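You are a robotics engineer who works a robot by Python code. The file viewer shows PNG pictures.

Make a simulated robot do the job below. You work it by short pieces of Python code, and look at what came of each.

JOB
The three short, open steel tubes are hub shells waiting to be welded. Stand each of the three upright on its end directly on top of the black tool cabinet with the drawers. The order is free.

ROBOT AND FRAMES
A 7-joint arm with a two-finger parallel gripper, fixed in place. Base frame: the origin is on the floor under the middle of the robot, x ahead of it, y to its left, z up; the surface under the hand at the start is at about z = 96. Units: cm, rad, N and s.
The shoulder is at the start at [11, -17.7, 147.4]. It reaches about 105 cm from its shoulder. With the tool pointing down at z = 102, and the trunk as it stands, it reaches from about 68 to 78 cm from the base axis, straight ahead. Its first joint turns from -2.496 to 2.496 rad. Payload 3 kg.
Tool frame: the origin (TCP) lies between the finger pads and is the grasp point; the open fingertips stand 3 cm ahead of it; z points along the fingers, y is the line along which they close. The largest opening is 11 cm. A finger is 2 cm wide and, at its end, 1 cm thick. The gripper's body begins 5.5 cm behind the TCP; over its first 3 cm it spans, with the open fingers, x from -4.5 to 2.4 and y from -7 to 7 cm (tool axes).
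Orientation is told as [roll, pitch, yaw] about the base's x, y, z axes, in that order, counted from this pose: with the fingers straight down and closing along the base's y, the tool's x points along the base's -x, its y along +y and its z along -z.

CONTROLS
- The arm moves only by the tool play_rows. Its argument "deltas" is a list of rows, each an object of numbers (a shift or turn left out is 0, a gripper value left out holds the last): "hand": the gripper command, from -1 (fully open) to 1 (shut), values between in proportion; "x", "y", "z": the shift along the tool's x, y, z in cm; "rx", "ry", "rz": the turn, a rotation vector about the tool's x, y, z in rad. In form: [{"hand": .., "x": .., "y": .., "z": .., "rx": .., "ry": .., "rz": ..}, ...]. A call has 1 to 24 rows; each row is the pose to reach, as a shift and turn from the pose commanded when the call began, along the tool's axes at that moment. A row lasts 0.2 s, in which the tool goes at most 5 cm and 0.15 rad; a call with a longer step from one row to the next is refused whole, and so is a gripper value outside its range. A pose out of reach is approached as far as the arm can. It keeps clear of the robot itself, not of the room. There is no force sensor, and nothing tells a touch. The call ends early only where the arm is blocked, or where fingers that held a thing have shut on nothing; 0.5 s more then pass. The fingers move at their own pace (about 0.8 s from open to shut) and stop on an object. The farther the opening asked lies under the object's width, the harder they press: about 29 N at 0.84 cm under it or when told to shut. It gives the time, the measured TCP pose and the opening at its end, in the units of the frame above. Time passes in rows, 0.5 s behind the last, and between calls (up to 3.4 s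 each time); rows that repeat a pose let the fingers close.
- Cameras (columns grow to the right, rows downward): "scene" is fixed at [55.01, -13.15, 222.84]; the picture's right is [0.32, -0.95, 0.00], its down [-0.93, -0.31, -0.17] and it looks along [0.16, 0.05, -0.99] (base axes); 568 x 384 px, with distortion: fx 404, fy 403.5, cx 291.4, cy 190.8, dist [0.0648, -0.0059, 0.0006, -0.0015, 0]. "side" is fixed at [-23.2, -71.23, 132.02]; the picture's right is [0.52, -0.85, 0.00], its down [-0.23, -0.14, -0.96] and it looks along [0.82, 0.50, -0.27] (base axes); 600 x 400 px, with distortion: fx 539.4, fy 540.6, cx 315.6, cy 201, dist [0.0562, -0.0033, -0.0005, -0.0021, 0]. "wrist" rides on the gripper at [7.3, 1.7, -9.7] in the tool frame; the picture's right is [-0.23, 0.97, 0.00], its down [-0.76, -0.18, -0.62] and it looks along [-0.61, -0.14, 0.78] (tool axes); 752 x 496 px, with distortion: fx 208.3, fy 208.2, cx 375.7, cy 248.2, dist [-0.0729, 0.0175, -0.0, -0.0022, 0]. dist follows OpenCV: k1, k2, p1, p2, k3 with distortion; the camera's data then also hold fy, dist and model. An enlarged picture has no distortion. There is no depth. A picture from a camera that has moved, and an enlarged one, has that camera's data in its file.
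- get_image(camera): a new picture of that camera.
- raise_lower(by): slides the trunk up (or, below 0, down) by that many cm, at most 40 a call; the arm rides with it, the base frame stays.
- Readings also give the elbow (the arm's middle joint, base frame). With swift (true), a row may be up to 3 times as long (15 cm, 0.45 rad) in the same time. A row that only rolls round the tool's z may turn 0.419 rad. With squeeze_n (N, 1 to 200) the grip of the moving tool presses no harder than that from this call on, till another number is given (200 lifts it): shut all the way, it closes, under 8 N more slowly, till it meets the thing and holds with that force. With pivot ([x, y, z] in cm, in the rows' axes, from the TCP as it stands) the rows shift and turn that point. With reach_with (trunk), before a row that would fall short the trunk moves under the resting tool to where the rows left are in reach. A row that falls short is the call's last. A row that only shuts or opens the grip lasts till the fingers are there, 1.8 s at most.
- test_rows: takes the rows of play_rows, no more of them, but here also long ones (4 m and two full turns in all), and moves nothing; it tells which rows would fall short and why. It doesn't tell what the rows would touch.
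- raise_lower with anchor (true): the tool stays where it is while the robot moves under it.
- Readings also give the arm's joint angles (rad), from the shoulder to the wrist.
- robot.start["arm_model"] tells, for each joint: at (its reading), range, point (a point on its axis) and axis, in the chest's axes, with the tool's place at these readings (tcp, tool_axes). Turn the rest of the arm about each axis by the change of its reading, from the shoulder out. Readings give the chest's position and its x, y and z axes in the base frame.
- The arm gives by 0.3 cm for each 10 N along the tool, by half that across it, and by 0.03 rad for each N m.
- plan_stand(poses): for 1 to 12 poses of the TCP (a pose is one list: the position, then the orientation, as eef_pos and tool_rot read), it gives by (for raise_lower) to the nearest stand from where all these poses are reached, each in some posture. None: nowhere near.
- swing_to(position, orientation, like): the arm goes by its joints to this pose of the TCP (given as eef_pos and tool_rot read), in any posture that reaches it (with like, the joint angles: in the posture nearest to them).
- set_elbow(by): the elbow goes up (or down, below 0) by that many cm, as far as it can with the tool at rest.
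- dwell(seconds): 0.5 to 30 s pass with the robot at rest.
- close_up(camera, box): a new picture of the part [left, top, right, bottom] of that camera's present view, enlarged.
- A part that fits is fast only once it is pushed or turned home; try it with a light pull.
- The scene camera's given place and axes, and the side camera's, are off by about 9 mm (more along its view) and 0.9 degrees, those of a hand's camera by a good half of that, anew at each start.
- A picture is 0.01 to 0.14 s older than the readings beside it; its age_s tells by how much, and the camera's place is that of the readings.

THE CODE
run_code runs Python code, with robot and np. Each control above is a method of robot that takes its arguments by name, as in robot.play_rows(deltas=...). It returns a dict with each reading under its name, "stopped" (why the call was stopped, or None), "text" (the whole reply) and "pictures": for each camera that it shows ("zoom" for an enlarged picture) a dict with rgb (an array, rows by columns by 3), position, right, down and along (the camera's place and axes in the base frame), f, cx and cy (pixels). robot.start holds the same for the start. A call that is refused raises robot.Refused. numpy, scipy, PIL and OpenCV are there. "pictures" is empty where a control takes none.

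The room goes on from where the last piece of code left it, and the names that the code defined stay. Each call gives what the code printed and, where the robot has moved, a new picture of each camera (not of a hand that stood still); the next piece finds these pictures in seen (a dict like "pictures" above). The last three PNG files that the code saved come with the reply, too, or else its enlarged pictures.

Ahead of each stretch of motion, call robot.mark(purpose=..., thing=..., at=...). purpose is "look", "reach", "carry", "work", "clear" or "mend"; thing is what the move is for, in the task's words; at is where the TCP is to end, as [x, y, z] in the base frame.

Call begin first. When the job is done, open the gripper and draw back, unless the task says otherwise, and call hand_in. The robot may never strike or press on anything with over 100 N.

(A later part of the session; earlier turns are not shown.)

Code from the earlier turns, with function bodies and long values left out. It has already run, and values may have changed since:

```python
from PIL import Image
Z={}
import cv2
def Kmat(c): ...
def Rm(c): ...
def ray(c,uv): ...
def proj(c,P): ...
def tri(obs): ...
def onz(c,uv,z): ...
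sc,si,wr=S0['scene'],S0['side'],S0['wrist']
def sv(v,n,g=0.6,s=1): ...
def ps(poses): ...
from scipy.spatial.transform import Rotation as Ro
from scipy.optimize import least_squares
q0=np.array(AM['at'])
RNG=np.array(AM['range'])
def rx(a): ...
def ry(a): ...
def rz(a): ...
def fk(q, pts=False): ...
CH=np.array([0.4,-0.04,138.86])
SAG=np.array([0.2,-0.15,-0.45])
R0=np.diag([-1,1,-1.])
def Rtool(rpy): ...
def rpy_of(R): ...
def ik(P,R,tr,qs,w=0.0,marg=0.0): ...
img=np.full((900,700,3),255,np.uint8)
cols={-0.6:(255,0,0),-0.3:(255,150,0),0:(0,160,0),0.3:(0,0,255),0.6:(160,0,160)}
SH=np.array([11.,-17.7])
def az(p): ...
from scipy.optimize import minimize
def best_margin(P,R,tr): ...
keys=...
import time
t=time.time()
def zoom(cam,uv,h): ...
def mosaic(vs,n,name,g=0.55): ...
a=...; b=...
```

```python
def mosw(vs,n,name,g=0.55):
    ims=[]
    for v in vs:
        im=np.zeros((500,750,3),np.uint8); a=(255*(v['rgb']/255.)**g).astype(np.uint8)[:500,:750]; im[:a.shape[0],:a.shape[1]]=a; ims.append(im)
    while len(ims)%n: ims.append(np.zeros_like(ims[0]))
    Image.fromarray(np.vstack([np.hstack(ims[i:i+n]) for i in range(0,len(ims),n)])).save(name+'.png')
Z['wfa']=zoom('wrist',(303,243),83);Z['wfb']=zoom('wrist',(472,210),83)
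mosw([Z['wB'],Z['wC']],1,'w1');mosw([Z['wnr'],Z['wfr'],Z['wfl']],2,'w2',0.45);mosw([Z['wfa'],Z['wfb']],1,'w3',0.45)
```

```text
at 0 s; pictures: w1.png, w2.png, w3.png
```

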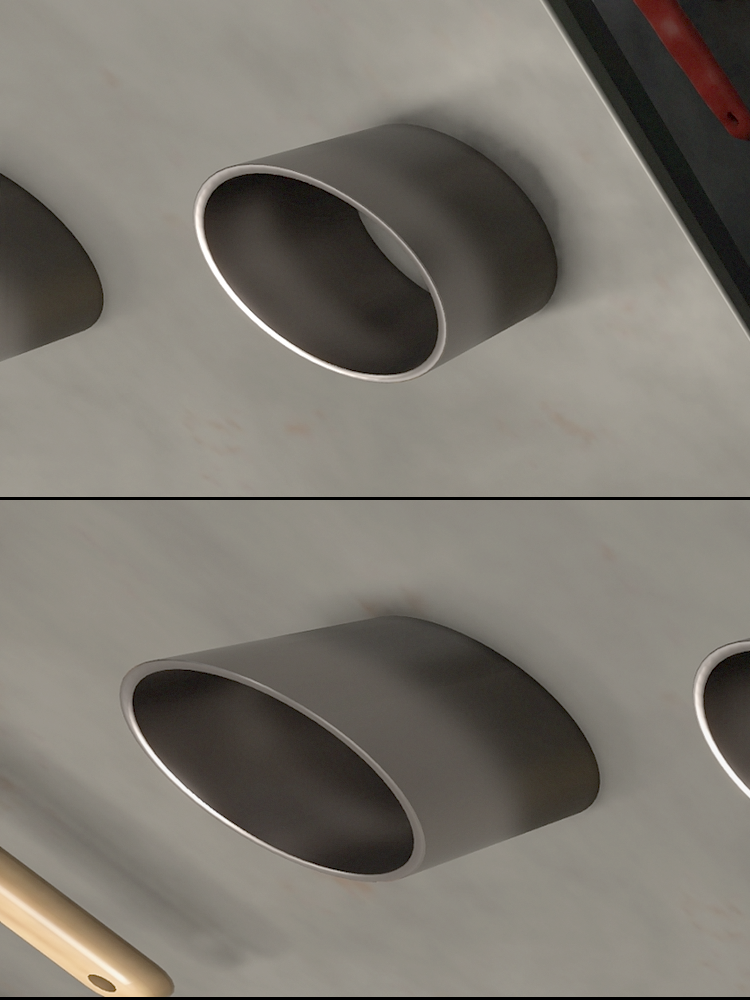

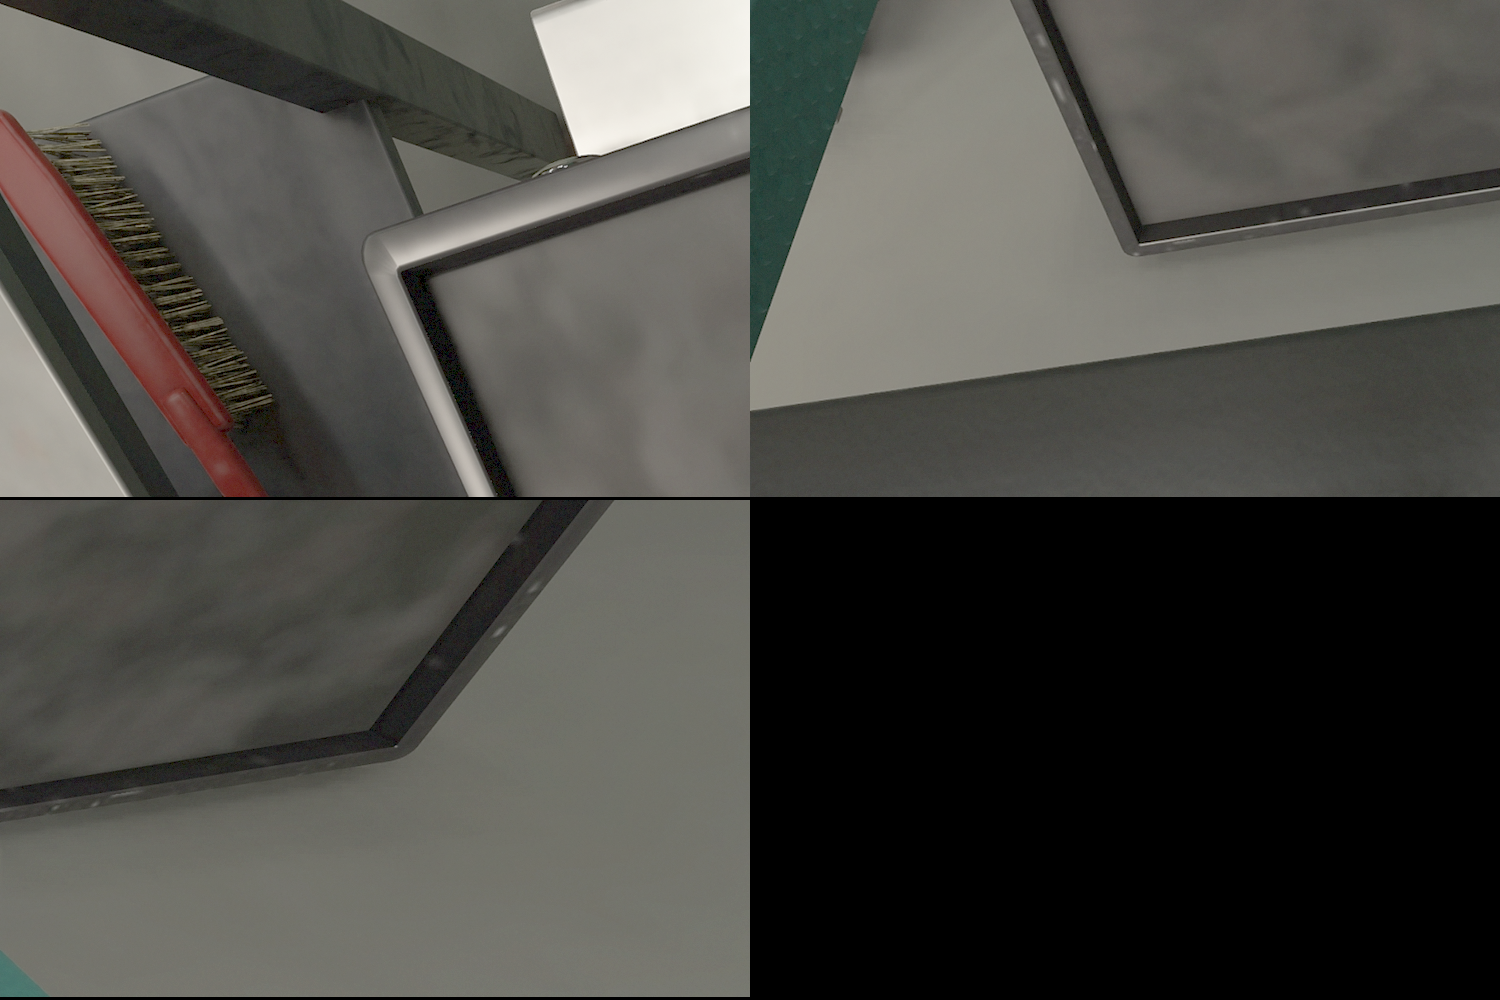

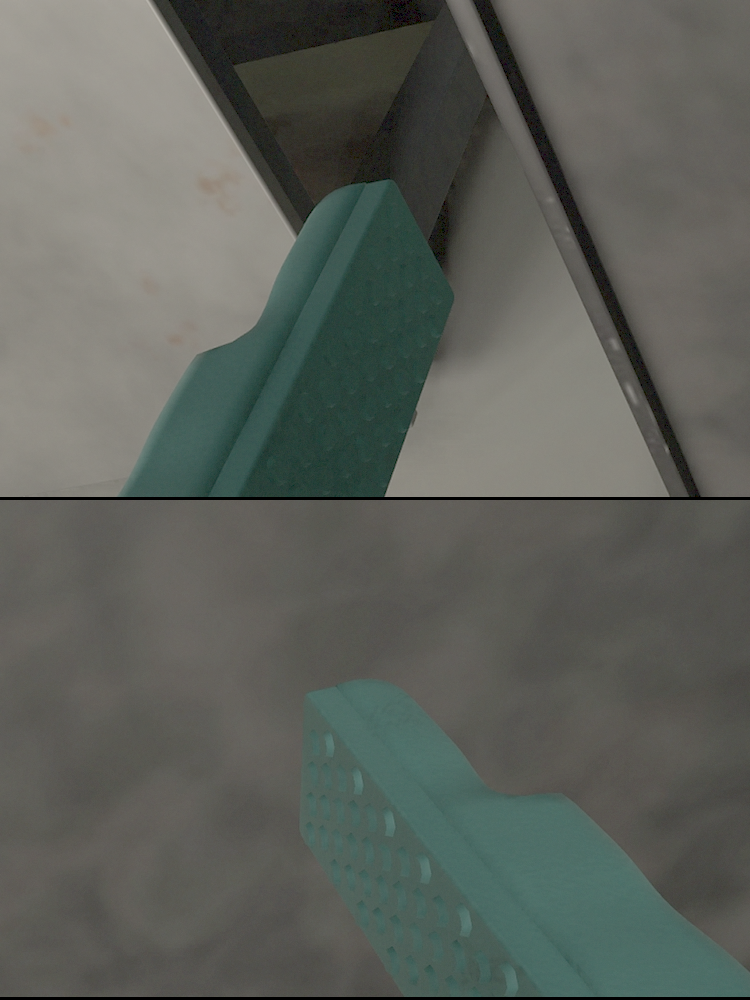

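```python
st0=robot.start
def pose_of(r): return np.array(r['eef_pos'],float),Rtool(r['tool_rot'])
POSE0=pose_of(st0)
def corr(c,kind,X,pose=None):
    d=X[kind]; c=dict(c)
    dp,dr=d[:3],d[3:]
    if kind=='wrist': dp=pose[1]@dp; dr=pose[1]@dr
    Q=Ro.from_rotvec(dr).as_matrix()
    U,_,Vt=np.linalg.svd(Rm(c)); M=U@Vt
    c['position']=np.array(c['position'])+dp
    for i,k in enumerate(('right','down','along')): c[k]=Q@M[i]
    return c
N=None
OBS=[] # (type,cam,kind,pose,target,data,sigma)
def addtube(c,kind,pose,k,top,bot,s=1.5): OBS.append(('tube',c,kind,pose,k,(top,bot),s))
addtube(Z['scA'],'scene',N,'A',(217,126,367,279),(207,117,N,N))
addtube(Z['siA'],'side',N,'A',(167,43,431,163),(168,N,426,373))
addtube(Z['scB'],'scene',N,'B',(220,121,364.5,267),(200,N,N,270))
addtube(Z['siB'],'side',N,'B',(197,78,416.5,158),(190,N,406,336))
addtube(Z['scC'],'scene',N,'C',(225,118.5,371.5,266.5),(189,N,N,N))
addtube(Z['siC'],'side',N,'C',(184,52,444,158),(166,N,421,358))
addtube(Z['wB'],'wrist',POSE0,'B',(194,164,448,383),(N,124,558,N),2)
addtube(Z['wC'],'wrist',POSE0,'C',(121,159,426,381),(N,116,600,N),3)
for z,kind,k,rim,mat in [('scnl','scene','nl',(288,187),N),('sinl','side','nl',(318,198),N),('scfl','scene','fl',(290,171),(298,183)),('sifl','side','fl',(304,197),(304,213)),('scfr','scene','fr',(273,197),(268,206)),('sifr','side','fr',(279,198),N),('scnr','scene','nr',(265,179),N),('sinr','side','nr',(297,202),N),('wnr','wrist','nr',(399,268),(427,279)),('wfr','wrist','fr',(389,243),(392,225)),('wfl','wrist','fl',(396,246),(369,230))]:
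    OBS.append(('cab',Z[z],kind,POSE0,(k,'rim'),rim,2))
    if mat: OBS.append(('cab',Z[z],kind,POSE0,(k,'mat'),mat,2))
for z,kind,s,uv in [('wfa','wrist',(1,-1),(392,180)),('wfa','wrist',(-1,-1),(455,297)),('wfb','wrist',(1,1),(306,194)),('wfb','wrist',(-1,1),(300,334)),('g','side',(1,1),(305/1.5,516/1.5)),('g','side',(-1,1),(337/1.5,513/1.5)),('g','side',(1,-1),(541/1.5,534/1.5))]:
    OBS.append(('pad',Z[z],kind,POSE0,(s[0],s[1]*5.5),uv,3 if kind=='wrist' else 2))
X0={'scene':np.zeros(6),'side':np.zeros(6),'wrist':np.zeros(6),'A':np.array([49,-30.5]),'B':np.array([73,-34.4]),'C':np.array([69,-53.7]),'rad':np.array([4,4,4.]),'H':np.array([7.3,7.3,7.3]),'zt':np.array([84.]),'cab':np.array([66,-8,45,67,0,95,96.]),'pad':np.array([1,3.])}
def unpack(x):
    X={};i=0
    for k,v in X0.items(): X[k]=x[i:i+len(v)]; i+=len(v)
    return X
TH=np.linspace(0,2*np.pi,180,endpoint=False)
def circ(xy,r,z): return np.c_[xy[0]+r*np.cos(TH),xy[1]+r*np.sin(TH),np.full(len(TH),z)]
def cabpt(X,k,lv):
    x,y,d,w,a,zm,zr=X['cab']; v=rz(a)@np.array([d*(k[0]=='f'),w*(k[1]=='l'),0]); return np.array([x,y,zm if lv=='mat' else zr])+v
def resid(x,verbose=False):
    X=unpack(x); out=[]
    for ty,c,kind,pose,k,data,s in OBS:
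        cc=corr(c,kind,X,pose); r=[]
        if ty=='tube':
            i='ABC'.index(k[0]); zb=X['zt'][0] if len(k)==1 else X['cab'][5]
            for bb,z in zip(data,(zb+X['H'][i],zb)):
                u=proj(cc,circ(X[k],X['rad'][i],z)); e=np.r_[u.min(0),u.max(0)]
                r+=[e[j]-bb[j] for j in range(4) if bb[j] is not None]
        elif ty=='cab': r=list(proj(cc,cabpt(X,*k))[0]-data)
        elif ty=='pad': r=list(proj(cc,pose[0]+pose[1]@np.array([k[0]*X['pad'][0],k[1],X['pad'][1]]))[0]-data)
        if verbose: print(ty,kind,k,np.round(r,1))
        out+=[a/s for a in r]
    for k,f in (('scene',1),('side',1),('wrist',0.55)): out+=list(X[k][:3]/(0.7*f))+list(X[k][3:]/(0.01*f))
    out+=list((X['pad']-[1,3])/0.1)
    return np.array(out)
def solve(verbose=False):
    global X
    r=least_squares(resid,np.concatenate(list(X0.values())),loss='soft_l1',f_scale=2,x_scale='jac')
    X=unpack(r.x); sd=unpack(np.sqrt(np.diag(np.linalg.pinv(r.jac.T@r.jac))))
    if verbose: resid(r.x,True)
    for k in X: print(k,X[k].round(3),'+-',sd[k].round(2))
np.set_printoptions(suppress=True,linewidth=160)
solve(True)
```

```text
tube scene A [-0.3 -0.3 -0.4  0.7 -1.   0.2]
tube side A [ 0.6  1.   0.3 -0.9 -0.2  0.2 -0.3]
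tube scene B [ 0.   0.3 -0.1 -1.2  0.1  0.3]
tube side B [ 0.4 -0.6  0.3  0.2  0.3 -0.  -0.3]
tube scene C [ 0.4 -0.4  0.4 -0.3  0.2]
tube side C [-0.4  1.  -0.4 -0.1  0.1 -0.2  0.1]
tube wrist B [-0.1 -0.7  0.6 -0.6 -1.   0.3]
tube wrist C [-1.3  0.5 -0.5  1.4 -0.6  1.1]
cab scene ('nl', 'rim') [ 1.1 -0.3]
cab side ('nl', 'rim') [1.1 0.8]
cab scene ('fl', 'rim') [-0.2  1.1]
cab scene ('fl', 'mat') [-1.1 -0.2]
cab side ('fl', 'rim') [-0.9 -1.7]
cab side ('fl', 'mat') [0.2 1.8]
cab scene ('fr', 'rim') [-0.6  0.8]
cab scene ('fr', 'mat') [ 2.4 -0.2]
cab side ('fr', 'rim') [0.5 0.4]
cab scene ('nr', 'rim') [-0.5 -0.2]
cab side ('nr', 'rim') [-2.9  0.6]
cab wrist ('nr', 'rim') [2.6 5.5]
cab wrist ('nr', 'mat') [-6.6 -3.5]
cab wrist ('fr', 'rim') [1.5 1.2]
cab wrist ('fr', 'mat') [-0.1 -0.8]
cab wrist ('fl', 'rim') [1.8 1.2]
cab wrist ('fl', 'mat') [-1.3  0.1]
pad wrist (1, -5.5) [0.9 0.6]
pad wrist (-1, -5.5) [1.1 1.1]
pad wrist (1, 5.5) [-2.  -1.2]
pad wrist (-1, 5.5) [-0.4 -1.5]
pad side (1, 5.5) [ 0.5 -0.8]
pad side (-1, 5.5) [ 0.1 -1.7]
pad side (1, -5.5) [-1.4 -0.3]
scene [-0.346  0.736 -0.23  -0.003  0.016  0.006] +- [0.47 0.39 0.43 0.   0.   0.  ]
side [ 0.655  0.149  0.13  -0.002 -0.003  0.004] +- [0.47 0.39 0.2  0.   0.   0.  ]
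wrist [ 0.462 -0.452  0.381 -0.006 -0.    -0.002] +- [0.04 0.04 0.11 0.   0.   0.  ]
A [ 47.463 -30.713] +- [0.15 0.16]
B [ 71.432 -34.102] +- [0.13 0.16]
C [ 67.495 -53.295] +- [0.17 0.24]
rad [3.893 3.872 3.871] +- [0.02 0.02 0.02]
H [6.706 6.697 6.724] +- [0.06 0.06 0.05]
zt [85.903] +- [0.22]
cab [63.987 -8.071 44.166 66.033 -0.003 95.628 96.737] +- [0.09 0.09 0.2  0.3  0.   0.19 0.17]
pad [0.956 2.975] +- [0.02 0.1 ]
at 0 s; pictures: none, as the robot has not moved
```

```python
from scipy.interpolate import BSpline
CMD=[np.array([76.12,3.96,121.47]),Rtool([0,0,0])]
LAST=[st0]
def bspl(ctrl,n=400):
    ctrl=np.array(ctrl,float); k=min(3,len(ctrl)-1); m=len(ctrl)
    t=np.r_[np.zeros(k),np.linspace(0,1,m-k+1),np.ones(k)]
    return BSpline(t,ctrl,k)(np.linspace(0,1,n))
def path(ctrl,vmax=4.2,a0=1.2,a1=0.9,start=None):
    # ctrl: rows [x,y,z,roll,pitch,yaw]; smooth curve from the commanded pose, eased at both ends
    s0=np.r_[CMD[0],rpy_of(CMD[1])] if start is None else start
    C=bspl([s0]+[list(c) for c in ctrl])
    ds=np.maximum(np.linalg.norm(np.diff(C[:,:3],axis=0),axis=1),np.linalg.norm(np.diff(C[:,3:],axis=0),axis=1)*34)+1e-9
    s=np.r_[0,np.cumsum(ds)]; sm=(s[1:]+s[:-1])/2
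    v=np.minimum(vmax,np.minimum(np.sqrt(2*a0*sm),np.sqrt(2*a1*(s[-1]-sm))))
    t=np.r_[0,np.cumsum(ds/v)]; n=int(np.ceil(t[-1]))
    tt=np.linspace(0,t[-1],n+1)[1:]
    return np.array([np.interp(tt,t,C[:,j]) for j in range(6)]).T
def rows_of(W,hand=None):
    out=[]
    for i,w in enumerate(W):
        d=CMD[1].T@(w[:3]-CMD[0]); rv=Ro.from_matrix(CMD[1].T@Rtool(w[3:])).as_rotvec()
        r=dict(zip(('x','y','z','rx','ry','rz'),map(float,np.r_[d,rv])))
        h=hand[i] if isinstance(hand,(list,np.ndarray)) else hand
        if h is not None: r['hand']=float(h)
        out.append(r)
    return out
def play(W,hand=None,**kw):
    r=robot.play_rows(deltas=rows_of(W,hand),**kw)
    CMD[0]=np.array(W[-1][:3]); CMD[1]=Rtool(W[-1][3:]); LAST[0]=r
    print('aim',np.round(W[-1],3)); print(r['text']); return r
def test(W):
    W=np.array(W)
    if len(W)>24: W=W[np.round(np.linspace(0,len(W)-1,24)).astype(int)]
    print(robot.test_rows(deltas=rows_of(W))['text'])
def gpose(xy,z,lean,yaw=None): return np.array([xy[0],xy[1],z,0,-lean,az(xy) if yaw is None else yaw])
def back(g,d,up=0):
    h=g.copy(); h[:3]-=Rtool(g[3:])[:,2]*d; h[2]+=up; return h
def simq(W,tr,q=None):
    q=np.array(LAST[0]['joint angles']) if q is None else q
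    for w in W:
        q,e=ik(w[:3],Rtool(w[3:]),tr,q,w=0.5); P=fk(q,True)[2]+CH+[0,0,tr]
        print(w.round(2),'r',round(np.linalg.norm(w[:2]-SH),1),q.round(2),round(e,2),'low',P[:13,2].min().round(0))
    return q
GB=gpose(X['B'],90.3,0.45); HB=back(GB,8)
W=path([[80,-10,118,0,-0.25,-0.08],[73,-33,107,0,-0.45,GB[5]],HB])
q=simq(W,0); test(W)
P1=gpose((73,24),100,0.45)
print(best_margin(P1[:3],Rtool(P1[3:]),10))
```

```text
[ 76.29   3.31 121.3    0.    -0.01  -0.  ] r 68.6 [-0.06  0.61 -0.17  0.04  0.09 -0.66  0.42] 0.0 low 131.0
[ 76.65   1.64 120.85   0.    -0.04  -0.01] r 68.4 [ 0.04  0.58 -0.22  0.09  0.07 -0.68  0.44] 0.01 low 131.0
[ 77.03  -1.05 120.03   0.    -0.08  -0.03] r 68.1 [ 0.21  0.57 -0.31  0.11  0.04 -0.68  0.46] 0.01 low 131.0
[ 77.24  -4.64 118.78   0.    -0.13  -0.05] r 67.5 [ 0.38  0.54 -0.41  0.14 -0.04 -0.68  0.46] 0.01 low 130.0
[ 77.16  -8.35 117.34   0.    -0.18  -0.08] r 66.8 [ 0.54  0.5  -0.49  0.17 -0.16 -0.68  0.43] 0.01 low 129.0
[ 76.84 -11.98 115.76   0.    -0.23  -0.11] r 66.1 [ 0.71  0.47 -0.58  0.17 -0.28 -0.66  0.4 ] 0.01 low 127.0
[ 76.31 -15.53 114.05   0.    -0.27  -0.13] r 65.3 [ 0.76  0.41 -0.63  0.21 -0.53 -0.67  0.27] 0.02 low 124.0
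[ 75.59 -18.98 112.2    0.    -0.31  -0.16] r 64.6 [ 0.71  0.34 -0.63  0.27 -0.78 -0.67  0.07] 0.01 low 120.0
[ 74.71 -22.31 110.21   0.    -0.35  -0.18] r 63.9 [ 0.69  0.29 -0.63  0.31 -0.92 -0.65 -0.07] 0.01 low 118.0
[ 73.65 -25.46 108.03   0.    -0.38  -0.21] r 63.1 [ 0.68  0.26 -0.62  0.34 -0.99 -0.63 -0.18] 0.0 low 117.0
[ 72.41 -28.38 105.63   0.    -0.41  -0.23] r 62.3 [ 0.68  0.22 -0.61  0.37 -1.02 -0.61 -0.28] 0.0 low 116.0
[ 71.06 -30.76 103.11   0.    -0.43  -0.25] r 61.5 [ 0.68  0.2  -0.6   0.39 -1.03 -0.58 -0.35] 0.0 low 114.0
[ 69.86 -32.24 100.88   0.    -0.44  -0.26] r 60.6 [ 0.69  0.17 -0.6   0.4  -1.02 -0.57 -0.41] 0.0 low 113.0
[ 68.92 -32.95  99.11   0.    -0.45  -0.26] r 59.9 [ 0.69  0.15 -0.59  0.41 -1.01 -0.55 -0.44] 0.0 low 113.0
[ 68.31 -33.16  97.96   0.    -0.45  -0.26] r 59.4 [ 0.69  0.14 -0.59  0.41 -1.01 -0.55 -0.46] 0.0 low 112.0
[ 68.07 -33.19  97.5    0.    -0.45  -0.27] r 59.1 [ 0.69  0.14 -0.59  0.42 -1.   -0.54 -0.47] 0.0 low 112.0
every row is in reach
(np.float64(0.8606626099450186), array([-0.59571671,  0.35888246,  0.00002967,  0.13196548, -0.0016743 , -0.38483744,  0.00391157]))
at 0 s; pictures: scene, wrist, side
```

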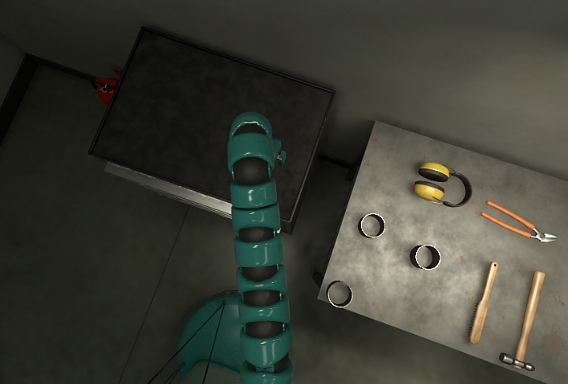

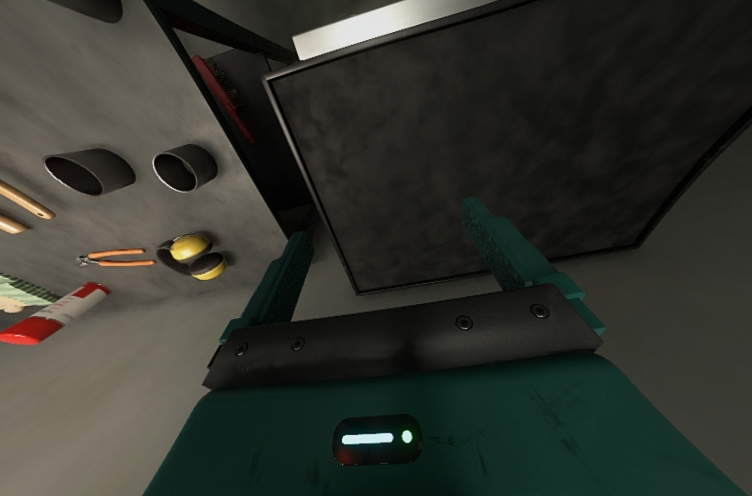

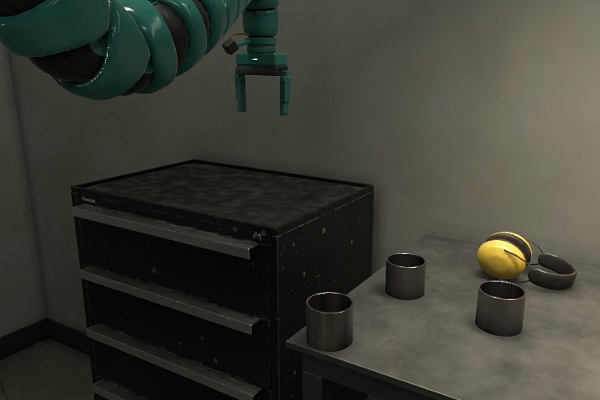

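```python
HB=back(GB,4,3.6)
W=path([[86,-10,115,0,-0.25,0.0],[74,-34,106,0,-0.42,GB[5]],HB])
q=simq(W,0); test(np.vstack([W,GB]))
```

```text
[ 76.51   3.39 121.21   0.    -0.01  -0.  ] r 68.8 [-0.09  0.63 -0.15  0.02  0.09 -0.64  0.4 ] 0.0 low 132.0
[ 77.37   1.92 120.54   0.    -0.03  -0.  ] r 69.2 [-0.03  0.6  -0.17  0.05  0.07 -0.65  0.4 ] 0.0 low 131.0
[ 78.48  -0.57 119.42   0.    -0.07  -0.01] r 69.6 [ 0.03  0.57 -0.19  0.1   0.02 -0.67  0.37] 0.0 low 131.0
[ 79.44  -4.03 117.89   0.    -0.12  -0.02] r 69.8 [ 0.14  0.53 -0.24  0.14 -0.04 -0.68  0.34] 0.01 low 130.0
[ 79.88  -7.7  116.26   0.    -0.17  -0.04] r 69.6 [ 0.26  0.49 -0.3   0.18 -0.13 -0.68  0.31] 0.01 low 128.0
[ 79.86 -11.37 114.59   0.    -0.21  -0.06] r 69.1 [ 0.37  0.45 -0.36  0.21 -0.24 -0.68  0.25] 0.01 low 125.0
[ 79.44 -15.01 112.88   0.    -0.25  -0.09] r 68.5 [ 0.44  0.41 -0.4   0.25 -0.37 -0.68  0.17] 0.01 low 123.0
[ 78.69 -18.56 111.11   0.    -0.29  -0.12] r 67.7 [ 0.46  0.37 -0.4   0.29 -0.49 -0.68  0.07] 0.0 low 120.0
[ 77.66 -22.   109.26   0.    -0.33  -0.15] r 66.8 [ 0.44  0.33 -0.38  0.33 -0.55 -0.68 -0.03] 0.0 low 118.0
[ 76.37 -25.29 107.3    0.    -0.36  -0.18] r 65.8 [ 0.43  0.3  -0.36  0.36 -0.58 -0.67 -0.11] 0.0 low 115.0
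[ 74.84 -28.36 105.17   0.    -0.39  -0.21] r 64.7 [ 0.43  0.27 -0.34  0.39 -0.58 -0.66 -0.17] 0.0 low 113.0
[ 73.19 -30.96 102.9    0.    -0.41  -0.23] r 63.6 [ 0.44  0.24 -0.32  0.42 -0.57 -0.65 -0.22] 0.0 low 111.0
[ 71.74 -32.62 100.84   0.    -0.43  -0.25] r 62.5 [ 0.45  0.21 -0.31  0.43 -0.56 -0.64 -0.25] 0.0 low 110.0
[ 70.65 -33.43  99.13   0.    -0.44  -0.26] r 61.7 [ 0.46  0.19 -0.31  0.44 -0.55 -0.63 -0.27] 0.0 low 109.0
[ 69.99 -33.64  97.97   0.    -0.45  -0.26] r 61.1 [ 0.46  0.18 -0.31  0.45 -0.55 -0.62 -0.28] 0.0 low 108.0
[ 69.75 -33.65  97.5    0.    -0.45  -0.27] r 60.9 [ 0.46  0.18 -0.3   0.45 -0.54 -0.62 -0.28] 0.0 low 108.0
every row is in reach
at 0 s; pictures: scene, wrist, side
```

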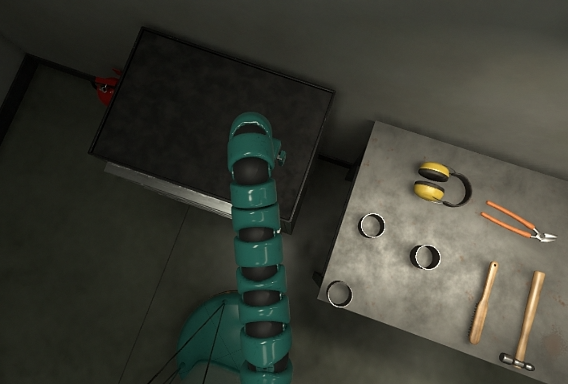

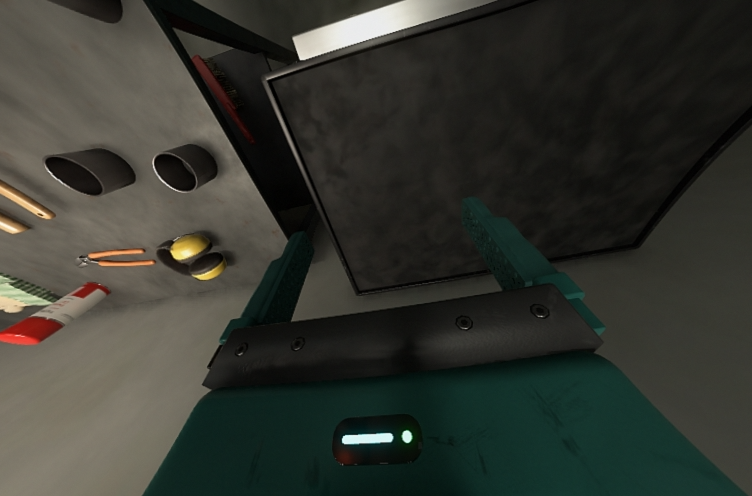

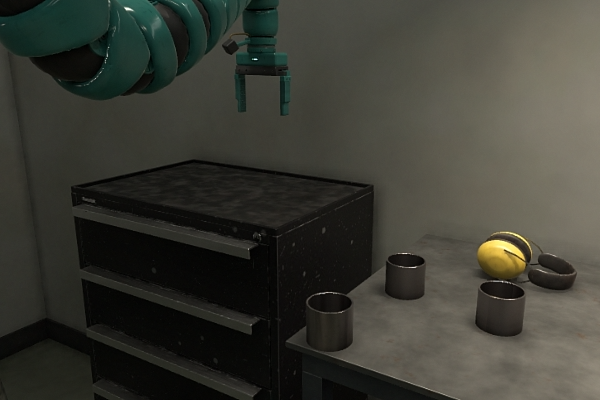

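```python
robot.mark(purpose='reach',thing='first hub shell (steel tube)',at=[float(v) for v in GB[:3]])
r=play(W,-1)
def overlay(c,kind,pose,name,keys='ABC',s=1.5,extra=[]):
    cc=corr(c,kind,X,pose); im=cv2.resize((255*(c['rgb']/255.)**0.6).astype(np.uint8),None,fx=s,fy=s,interpolation=cv2.INTER_CUBIC)
    items=[(X[k],X['zt'][0]) for k in keys]+list(extra)
    for xy,zb in items:
        for z in (zb,zb+X['H'].mean()):
            P=circ(xy,X['rad'].mean(),z)[::4]
            if ((P-cc['position'])@cc['along']).min()<2: continue
            for u in proj(cc,P):
                if abs(u).max()<5000: cv2.circle(im,tuple(int(round((a+0.5)*s-0.5)) for a in u),1,(255,0,0),-1)
    Image.fromarray(im).save(name+'.png')
POSE1=pose_of(r); w1=robot.get_image(camera='wrist')['pictures']['wrist']
overlay(w1,'wrist',POSE1,'ov')
```

```text
aim [ 69.752 -33.646  97.502   0.     -0.45   -0.265]
clock: 4.6
eef_pos: [69.42, -33.47, 97.73]
tool_rot: [0.003, -0.451, -0.264]
grip_width: 10.99
joint angles: [0.618, 0.164, -0.48, 0.419, -0.812, -0.569, -0.387]
elbow: [42.62, -17.94, 112.29]
joints allow a turn about the tool's z of: [3.316, -3.316]
trunk travel left (down, up): [-78.1, 10.9]
chest position: [0.23, -0.21, 139.16]
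chest axes: [[1.0, 0.0, -0.0017], [0.0, 1.0, 0.0016], [0.0017, -0.0016, 1.0]]
at 5 s; pictures: scene, wrist, side, ov.png
```

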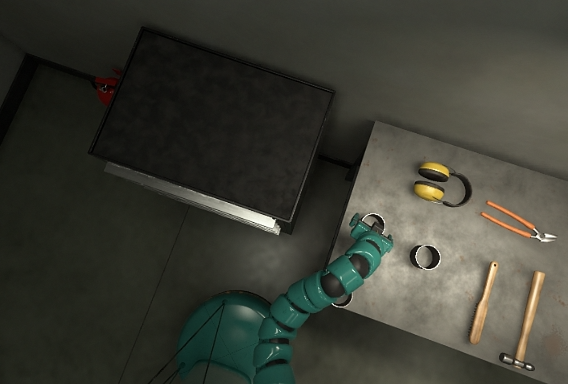

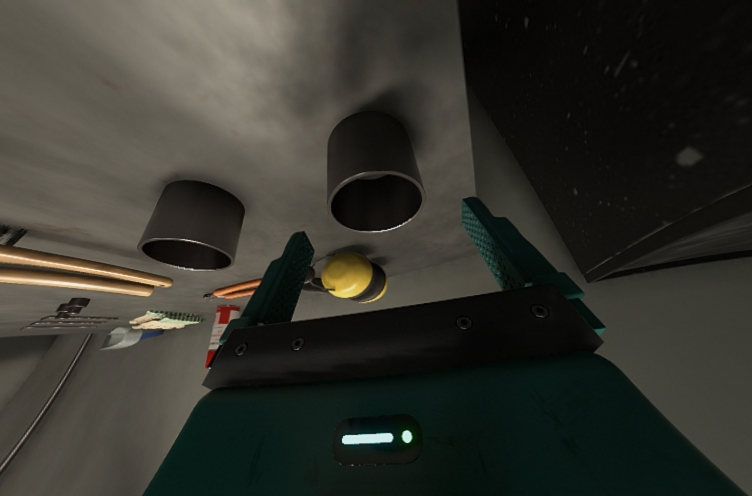

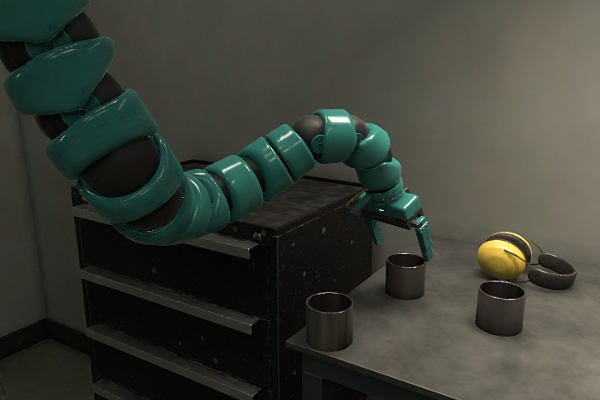

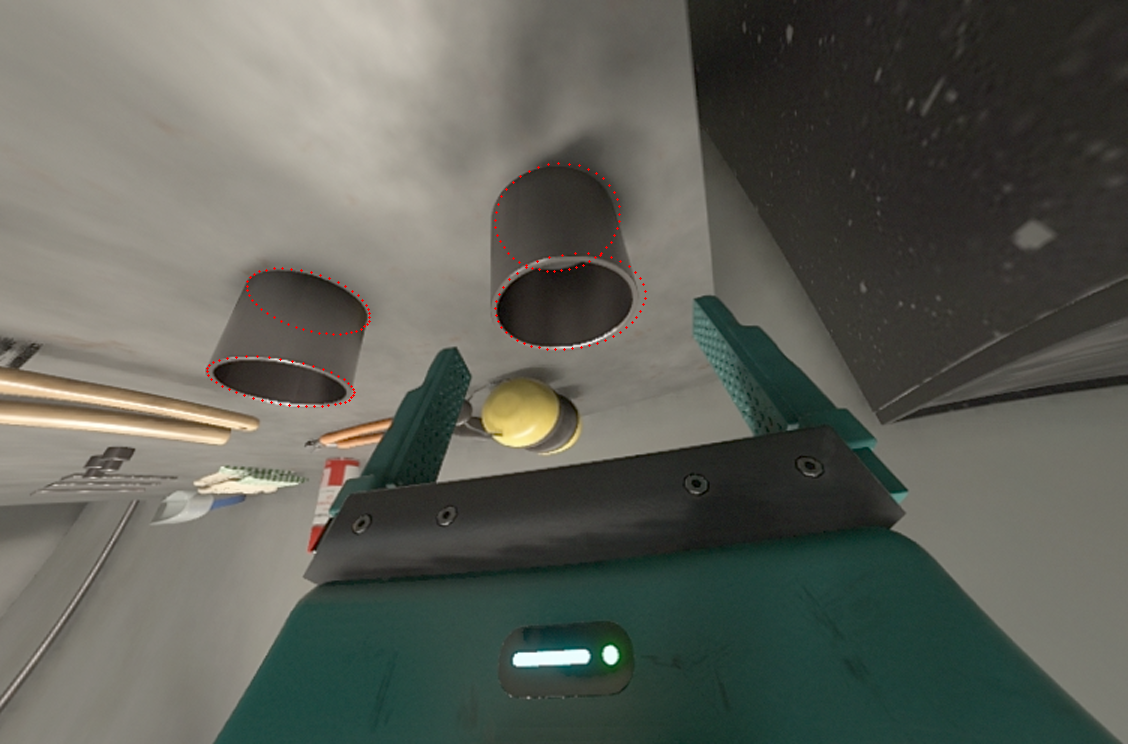

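```python
Z['w1B']=zoom('wrist',(376,172),140);Z['w1C']=zoom('wrist',(192,225),110)
Z['s1g']=zoom('side',(400,245),72)
mosw([Z['w1B'],Z['w1C'],Z['s1g']],2,'w1')
print(fk(np.array(r['joint angles']))[0]+CH, r['eef_pos'], fk(q0)[0]+CH)
```

```text
[ 69.4180662  -33.32832422  97.81842919] [69.42, -33.47, 97.73] [ 75.90059389   4.11091028 121.88260077]
at 5 s; pictures: w1.png
```

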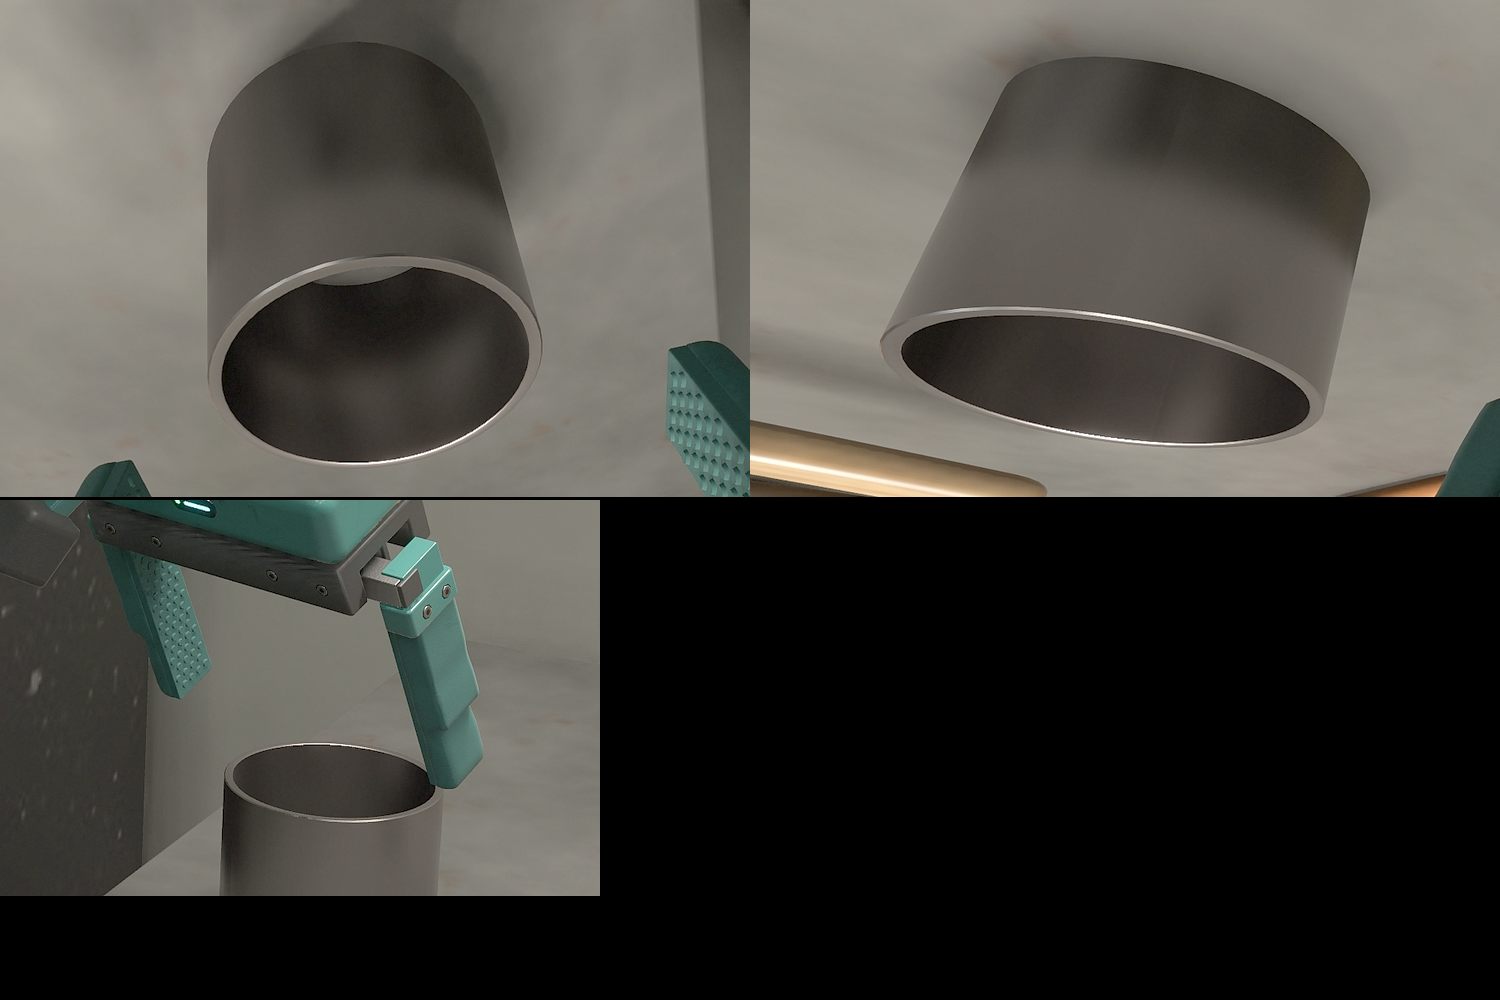

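```python
addtube(Z['w1B'],'wrist',POSE1,'B',(207,254,543,466),(N,42,N,N),2)
addtube(Z['w1C'],'wrist',POSE1,'C',(130,306,574,448),(N,56,620,N),2)
for s,uv in [((1,5.5),(180,198)),((-1,5.5),(212,166)),((1,-5.5),(430,283))]: OBS.append(('pad',Z['s1g'],'side',POSE1,s,uv,2))
PN={id(POSE0):'n0',id(POSE1):'n1'}; X0['n0']=np.zeros(6);X0['n1']=np.zeros(6)
def corr(c,kind,X,pose=None):
    d=X[kind]; c=dict(c); dp,dr=d[:3],d[3:]
    if kind=='wrist':
        dp=pose[1]@dp; dr=pose[1]@dr
        n=X.get(PN.get(id(pose)),np.zeros(6)); dp=dp+n[:3]+np.cross(n[3:],c['position']-pose[0]); dr=dr+n[3:]
    Q=Ro.from_rotvec(dr).as_matrix(); U,_,Vt=np.linalg.svd(Rm(c)); M=U@Vt
    c['position']=np.array(c['position'])+dp
    for i,k in enumerate(('right','down','along')): c[k]=Q@M[i]
    return c
def resid(x,verbose=False):
    X=unpack(x); out=[]
    for ty,c,kind,pose,k,data,s in OBS:
        cc=corr(c,kind,X,pose); r=[]
        if ty=='tube':
            i='ABC'.index(k[0]); zb=X['zt'][0] if len(k)==1 else X['cab'][5]
            for bb,z in zip(data,(zb+X['H'][i],zb)):
                u=proj(cc,circ(X[k],X['rad'][i],z)); e=np.r_[u.min(0),u.max(0)]
                r+=[e[j]-bb[j] for j in range(4) if bb[j] is not None]
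        elif ty=='cab': r=list(proj(cc,cabpt(X,*k))[0]-data)
        elif ty=='pad':
            n=X.get(PN.get(id(pose)),np.zeros(6)); v=pose[1]@np.array([k[0]*X['pad'][0],k[1],X['pad'][1]])
            r=list(proj(cc,pose[0]+n[:3]+v+np.cross(n[3:],v))[0]-data)
        if verbose and np.abs(r).max()>2.5: print(ty,kind,k,np.round(r,1))
        out+=[a/s for a in r]
    for k,f in (('scene',1),('side',1),('wrist',0.55)): out+=list(X[k][:3]/(0.7*f))+list(X[k][3:]/(0.01*f))
    for k in PN.values(): out+=list(X[k][:3]/0.15)+list(X[k][3:]/0.002)
    out+=list((X['pad']-[1,3])/0.1)
    return np.array(out)
solve(True)
GB=gpose(X['B'],X['zt'][0]+4.4,0.45,GB[5])
q=simq([GB],0); print((fk(q,True)[2]+CH).round(1))
```

```text
cab side ('nr', 'rim') [-3.1  0.8]
cab wrist ('nr', 'rim') [2.4 5.8]
cab wrist ('nr', 'mat') [-6.8 -3.3]
pad wrist (1, 5.5) [-3.4 -0.9]
scene [-0.372  0.615 -0.339 -0.003  0.016  0.006] +- [0.47 0.39 0.38 0.   0.   0.  ]
side [ 0.761  0.116  0.147 -0.003 -0.003  0.004] +- [0.36 0.31 0.22 0.   0.   0.  ]
wrist [ 0.467 -0.415  0.349 -0.004  0.001 -0.002] +- [0.04 0.05 0.11 0.   0.   0.  ]
A [ 47.448 -30.834] +- [0.14 0.15]
B [ 71.377 -34.231] +- [0.13 0.13]
C [ 67.448 -53.378] +- [0.15 0.17]
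rad [3.886 3.863 3.862] +- [0.02 0.02 0.02]
H [6.689 6.664 6.698] +- [0.06 0.05 0.04]
zt [86.] +- [0.17]
cab [63.958 -8.215 44.107 65.927 -0.003 95.686 96.794] +- [0.12 0.13 0.16 0.24 0.   0.18 0.16]
pad [0.959 2.969] +- [0.02 0.1 ]
n0 [-0.009 -0.156 -0.003  0.002 -0.    -0.   ] +- [0.12 0.14 0.11 0.   0.   0.  ]
n1 [-0.005  0.115  0.012 -0.     0.    -0.   ] +- [0.12 0.13 0.12 0.   0.   0.  ]
[ 71.38 -34.23  90.4    0.    -0.45  -0.27] r 62.6 [ 0.74  0.16 -0.45  0.34 -0.71 -0.49 -0.29] 0.0 low 108.0
[[ 11.  -17.7 147.4]
 [ 11.  -17.7 138.9]
 [ 11.8 -18.3 132.5]
 [ 13.3 -19.7 126.3]
 [ 15.5 -21.7 120.5]
 [ 19.4 -21.4 115.3]
 [ 24.2 -18.8 111.7]
 [ 30.1 -17.7 109.3]
 [ 36.6 -18.2 108.4]
 [ 42.7 -20.2 109.1]
 [ 47.9 -23.5 111.3]
 [ 52.6 -26.5 113.3]
 [ 58.2 -29.7 112.3]
 [ 63.  -31.9 108.4]
 [ 65.5 -32.5 103. ]
 [ 71.2 -34.1  90.9]]
at 5 s; pictures: none, as the robot has not moved
```

```python
CMD[0]=POSE1[0]+X['n1'][:3]
W=path([GB],vmax=2.5)
W=np.vstack([W,W[-1]]); hand=[-1]*(len(W)-1)+[1]
robot.mark(purpose='reach',thing='first hub shell (steel tube)',at=[float(v) for v in GB[:3]])
r=play(W,hand); GRB=r
Z['gB']=zoom('side',(400,265),110); sv(Z['gB'],'gB',0.55,1.5)
```

```text
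aim [ 71.377 -34.231  90.4     0.     -0.45   -0.265]
clock: 7.3
eef_pos: [71.47, -34.39, 90.38]
tool_rot: [-0.001, -0.449, -0.268]
grip_width: 7.82
joint angles: [0.742, 0.159, -0.445, 0.337, -0.693, -0.49, -0.278]
elbow: [42.66, -20.66, 109.08]
joints allow a turn about the tool's z of: [3.142, -3.142]
trunk travel left (down, up): [-78.1, 10.9]
chest position: [0.24, -0.21, 139.16]
chest axes: [[1.0, 0.0001, -0.0017], [-0.0001, 1.0, 0.0016], [0.0017, -0.0016, 1.0]]
at 7 s; pictures: scene, wrist, side, gB.png
```

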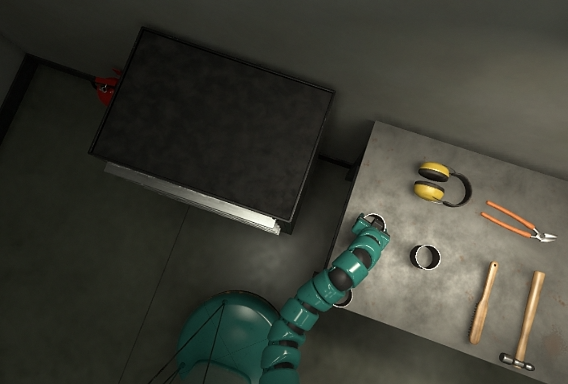

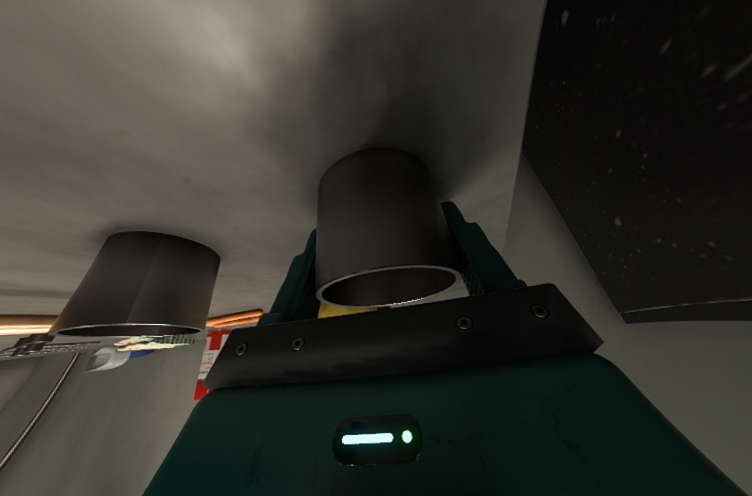

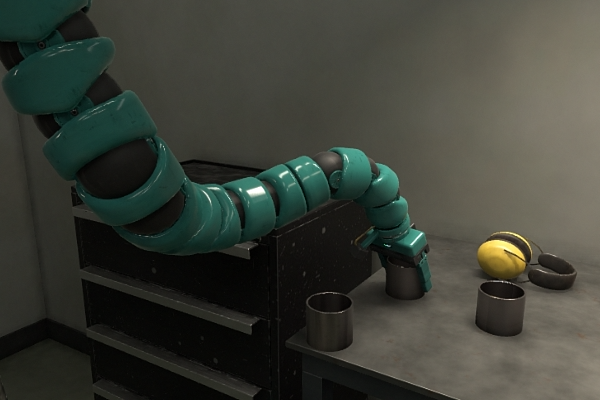

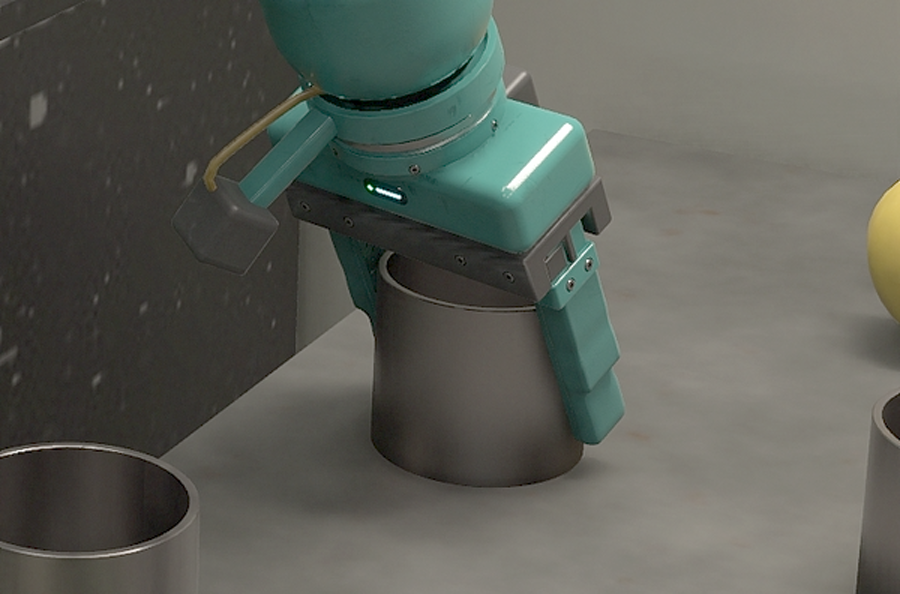

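```python
wgB=seen['wrist']
robot.mark(purpose='carry',thing='first hub shell (steel tube)',at=[73,24,100.1])
r=robot.raise_lower(by=10); print(r['text']); LAST[0]=r
CMD[0]=CMD[0]+[0,0,10]
P1=gpose((73,24),X['cab'][5]+4.4,0.45)
up=lambda g,d: g+np.array([0,0,d,0,0,0])
W=path([gpose((73,-31),107,0.45),gpose((77,-10),108,0.45),gpose((74,21),108,0.45),up(P1,2.0)])
q=simq(W,10); test(np.vstack([W,P1]))
```

```text
clock: 9.0
eef_pos: [71.56, -34.51, 100.36]
tool_rot: [0.001, -0.449, -0.268]
grip_width: 7.82
joint angles: [0.754, 0.159, -0.457, 0.335, -0.709, -0.489, -0.279]
elbow: [42.78, -20.3, 119.11]
trunk travel left (down, up): [-88.1, 0.9]
chest position: [0.31, -0.22, 148.84]
chest axes: [[1.0, 0.0, -0.0022], [0.0, 1.0, 0.0019], [0.0022, -0.0019, 1.0]]
[ 71.54 -33.88 101.04   0.    -0.45  -0.26] r 62.7 [ 0.74  0.16 -0.46  0.34 -0.72 -0.5  -0.29] 0.0 low 119.0
[ 71.97 -32.78 102.51   0.    -0.45  -0.24] r 62.8 [ 0.71  0.16 -0.47  0.35 -0.74 -0.51 -0.3 ] 0.0 low 119.0
[ 72.65 -30.44 104.34   0.    -0.45  -0.2 ] r 63.0 [ 0.67  0.17 -0.49  0.36 -0.77 -0.52 -0.3 ] 0.0 low 120.0
[ 73.44 -26.82 105.88   0.    -0.45  -0.15] r 63.1 [ 0.62  0.18 -0.51  0.36 -0.81 -0.53 -0.31] 0.0 low 121.0
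[ 74.08 -22.85 106.77   0.    -0.45  -0.09] r 63.3 [ 0.58  0.18 -0.53  0.35 -0.84 -0.53 -0.3 ] 0.0 low 122.0
[ 74.57 -18.78 107.27   0.    -0.45  -0.02] r 63.6 [ 0.54  0.18 -0.54  0.34 -0.86 -0.53 -0.29] 0.0 low 122.0
[ 74.93 -14.68 107.54   0.    -0.45   0.04] r 64.0 [ 0.51  0.19 -0.56  0.33 -0.87 -0.53 -0.27] 0.0 low 123.0
[ 75.16 -10.56 107.68   0.    -0.45   0.1 ] r 64.6 [ 0.49  0.19 -0.58  0.31 -0.88 -0.52 -0.24] 0.0 low 123.0
[ 75.27  -6.43 107.77   0.    -0.45   0.16] r 65.2 [ 0.47  0.2  -0.59  0.29 -0.88 -0.51 -0.21] 0.0 low 124.0
[ 75.26  -2.3  107.82   0.    -0.45   0.22] r 66.1 [ 0.45  0.21 -0.59  0.27 -0.86 -0.5  -0.16] 0.0 low 124.0
[ 75.17   1.82 107.81   0.    -0.45   0.28] r 67.1 [ 0.44  0.23 -0.59  0.24 -0.83 -0.49 -0.1 ] 0.0 low 125.0
[ 74.99   5.95 107.7    0.    -0.45   0.34] r 68.2 [ 0.41  0.25 -0.58  0.2  -0.76 -0.48 -0.02] 0.0 low 126.0
[ 74.74  10.06 107.43   0.    -0.45   0.4 ] r 69.5 [ 0.36  0.29 -0.56  0.17 -0.67 -0.46  0.05] 0.0 low 127.0
[ 74.41  14.14 106.93   0.    -0.45   0.45] r 71.0 [ 0.28  0.33 -0.52  0.14 -0.56 -0.44  0.12] 0.0 low 128.0
[ 74.01  17.99 106.07   0.    -0.45   0.51] r 72.4 [ 0.17  0.37 -0.47  0.1  -0.45 -0.41  0.17] 0.01 low 128.0
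[ 73.63  20.92 104.92   0.    -0.45   0.55] r 73.6 [ 0.06  0.4  -0.41  0.07 -0.36 -0.38  0.19] 0.01 low 127.0
[ 73.3   22.79 103.64   0.    -0.45   0.58] r 74.3 [-0.03  0.41 -0.36  0.04 -0.3  -0.35  0.2 ] 0.0 low 126.0
[ 73.09  23.72 102.57   0.    -0.45   0.59] r 74.6 [-0.1   0.42 -0.32  0.03 -0.27 -0.33  0.19] 0.0 low 125.0
[ 73.    24.   102.09   0.    -0.45   0.59] r 74.7 [-0.12  0.42 -0.31  0.02 -0.26 -0.33  0.19] 0.0 low 125.0
every row is in reach
at 9 s; pictures: scene, wrist, side
```

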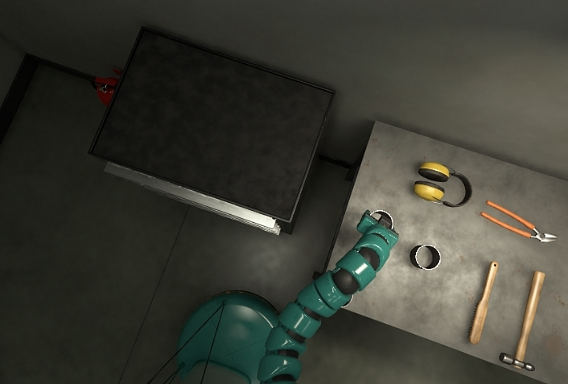

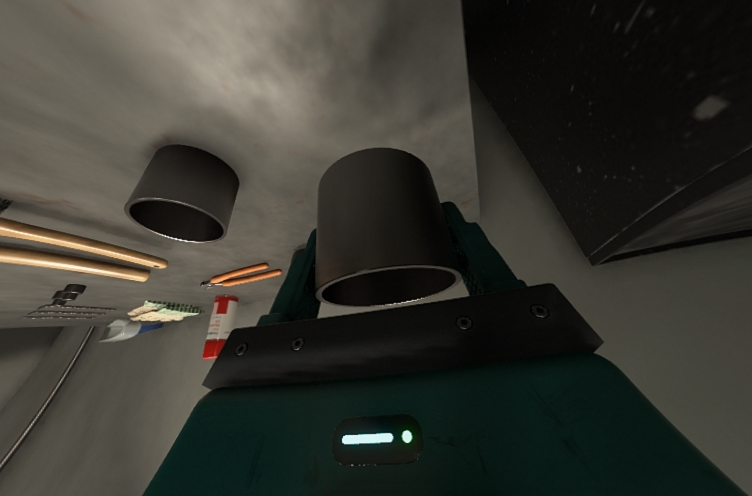

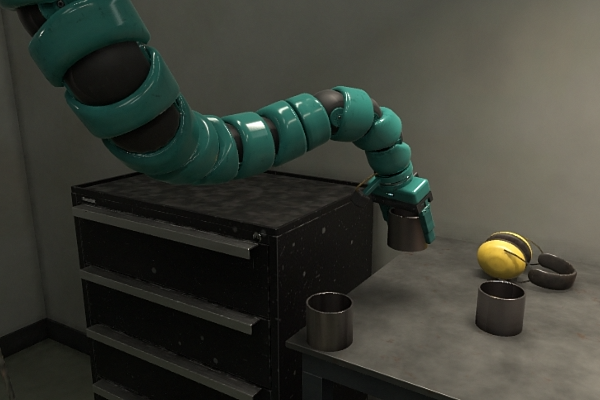

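```python
CMD[0]=np.array([71.48,-34.4,100.38])
W=path([gpose((73,-31),106,0.45),gpose((76,-10),107,0.45),gpose((74,21),107,0.45),up(P1,1.5)])
r=play(W,1); POSE2=pose_of(r)
Z['pB']=zoom('side',proj(si,[73,24,99])[0],66); sv(Z['pB'],'pB',0.5,1.5)
```

```text
aim [ 73.     24.    101.586   0.     -0.45    0.592]
clock: 12.3
eef_pos: [74.2, 14.37, 106.11]
tool_rot: [0.003, -0.443, 0.451]
grip_width: 0.02
joint angles: [0.201, 0.316, -0.478, 0.161, -0.545, -0.447, 0.084]
elbow: [46.05, -1.07, 126.67]
joints allow a turn about the tool's z of: [2.967, -3.316]
trunk travel left (down, up): [-88.0, 1.0]
chest position: [0.23, 0.0, 148.76]
chest axes: [[1.0, -0.0001, -0.0021], [0.0001, 1.0, 0.0006], [0.0021, -0.0006, 1.0]]
stopped in row 15: the held thing left the tool; the commanded pose is now the measured one
at 12 s; pictures: scene, wrist, side, pB.png
```

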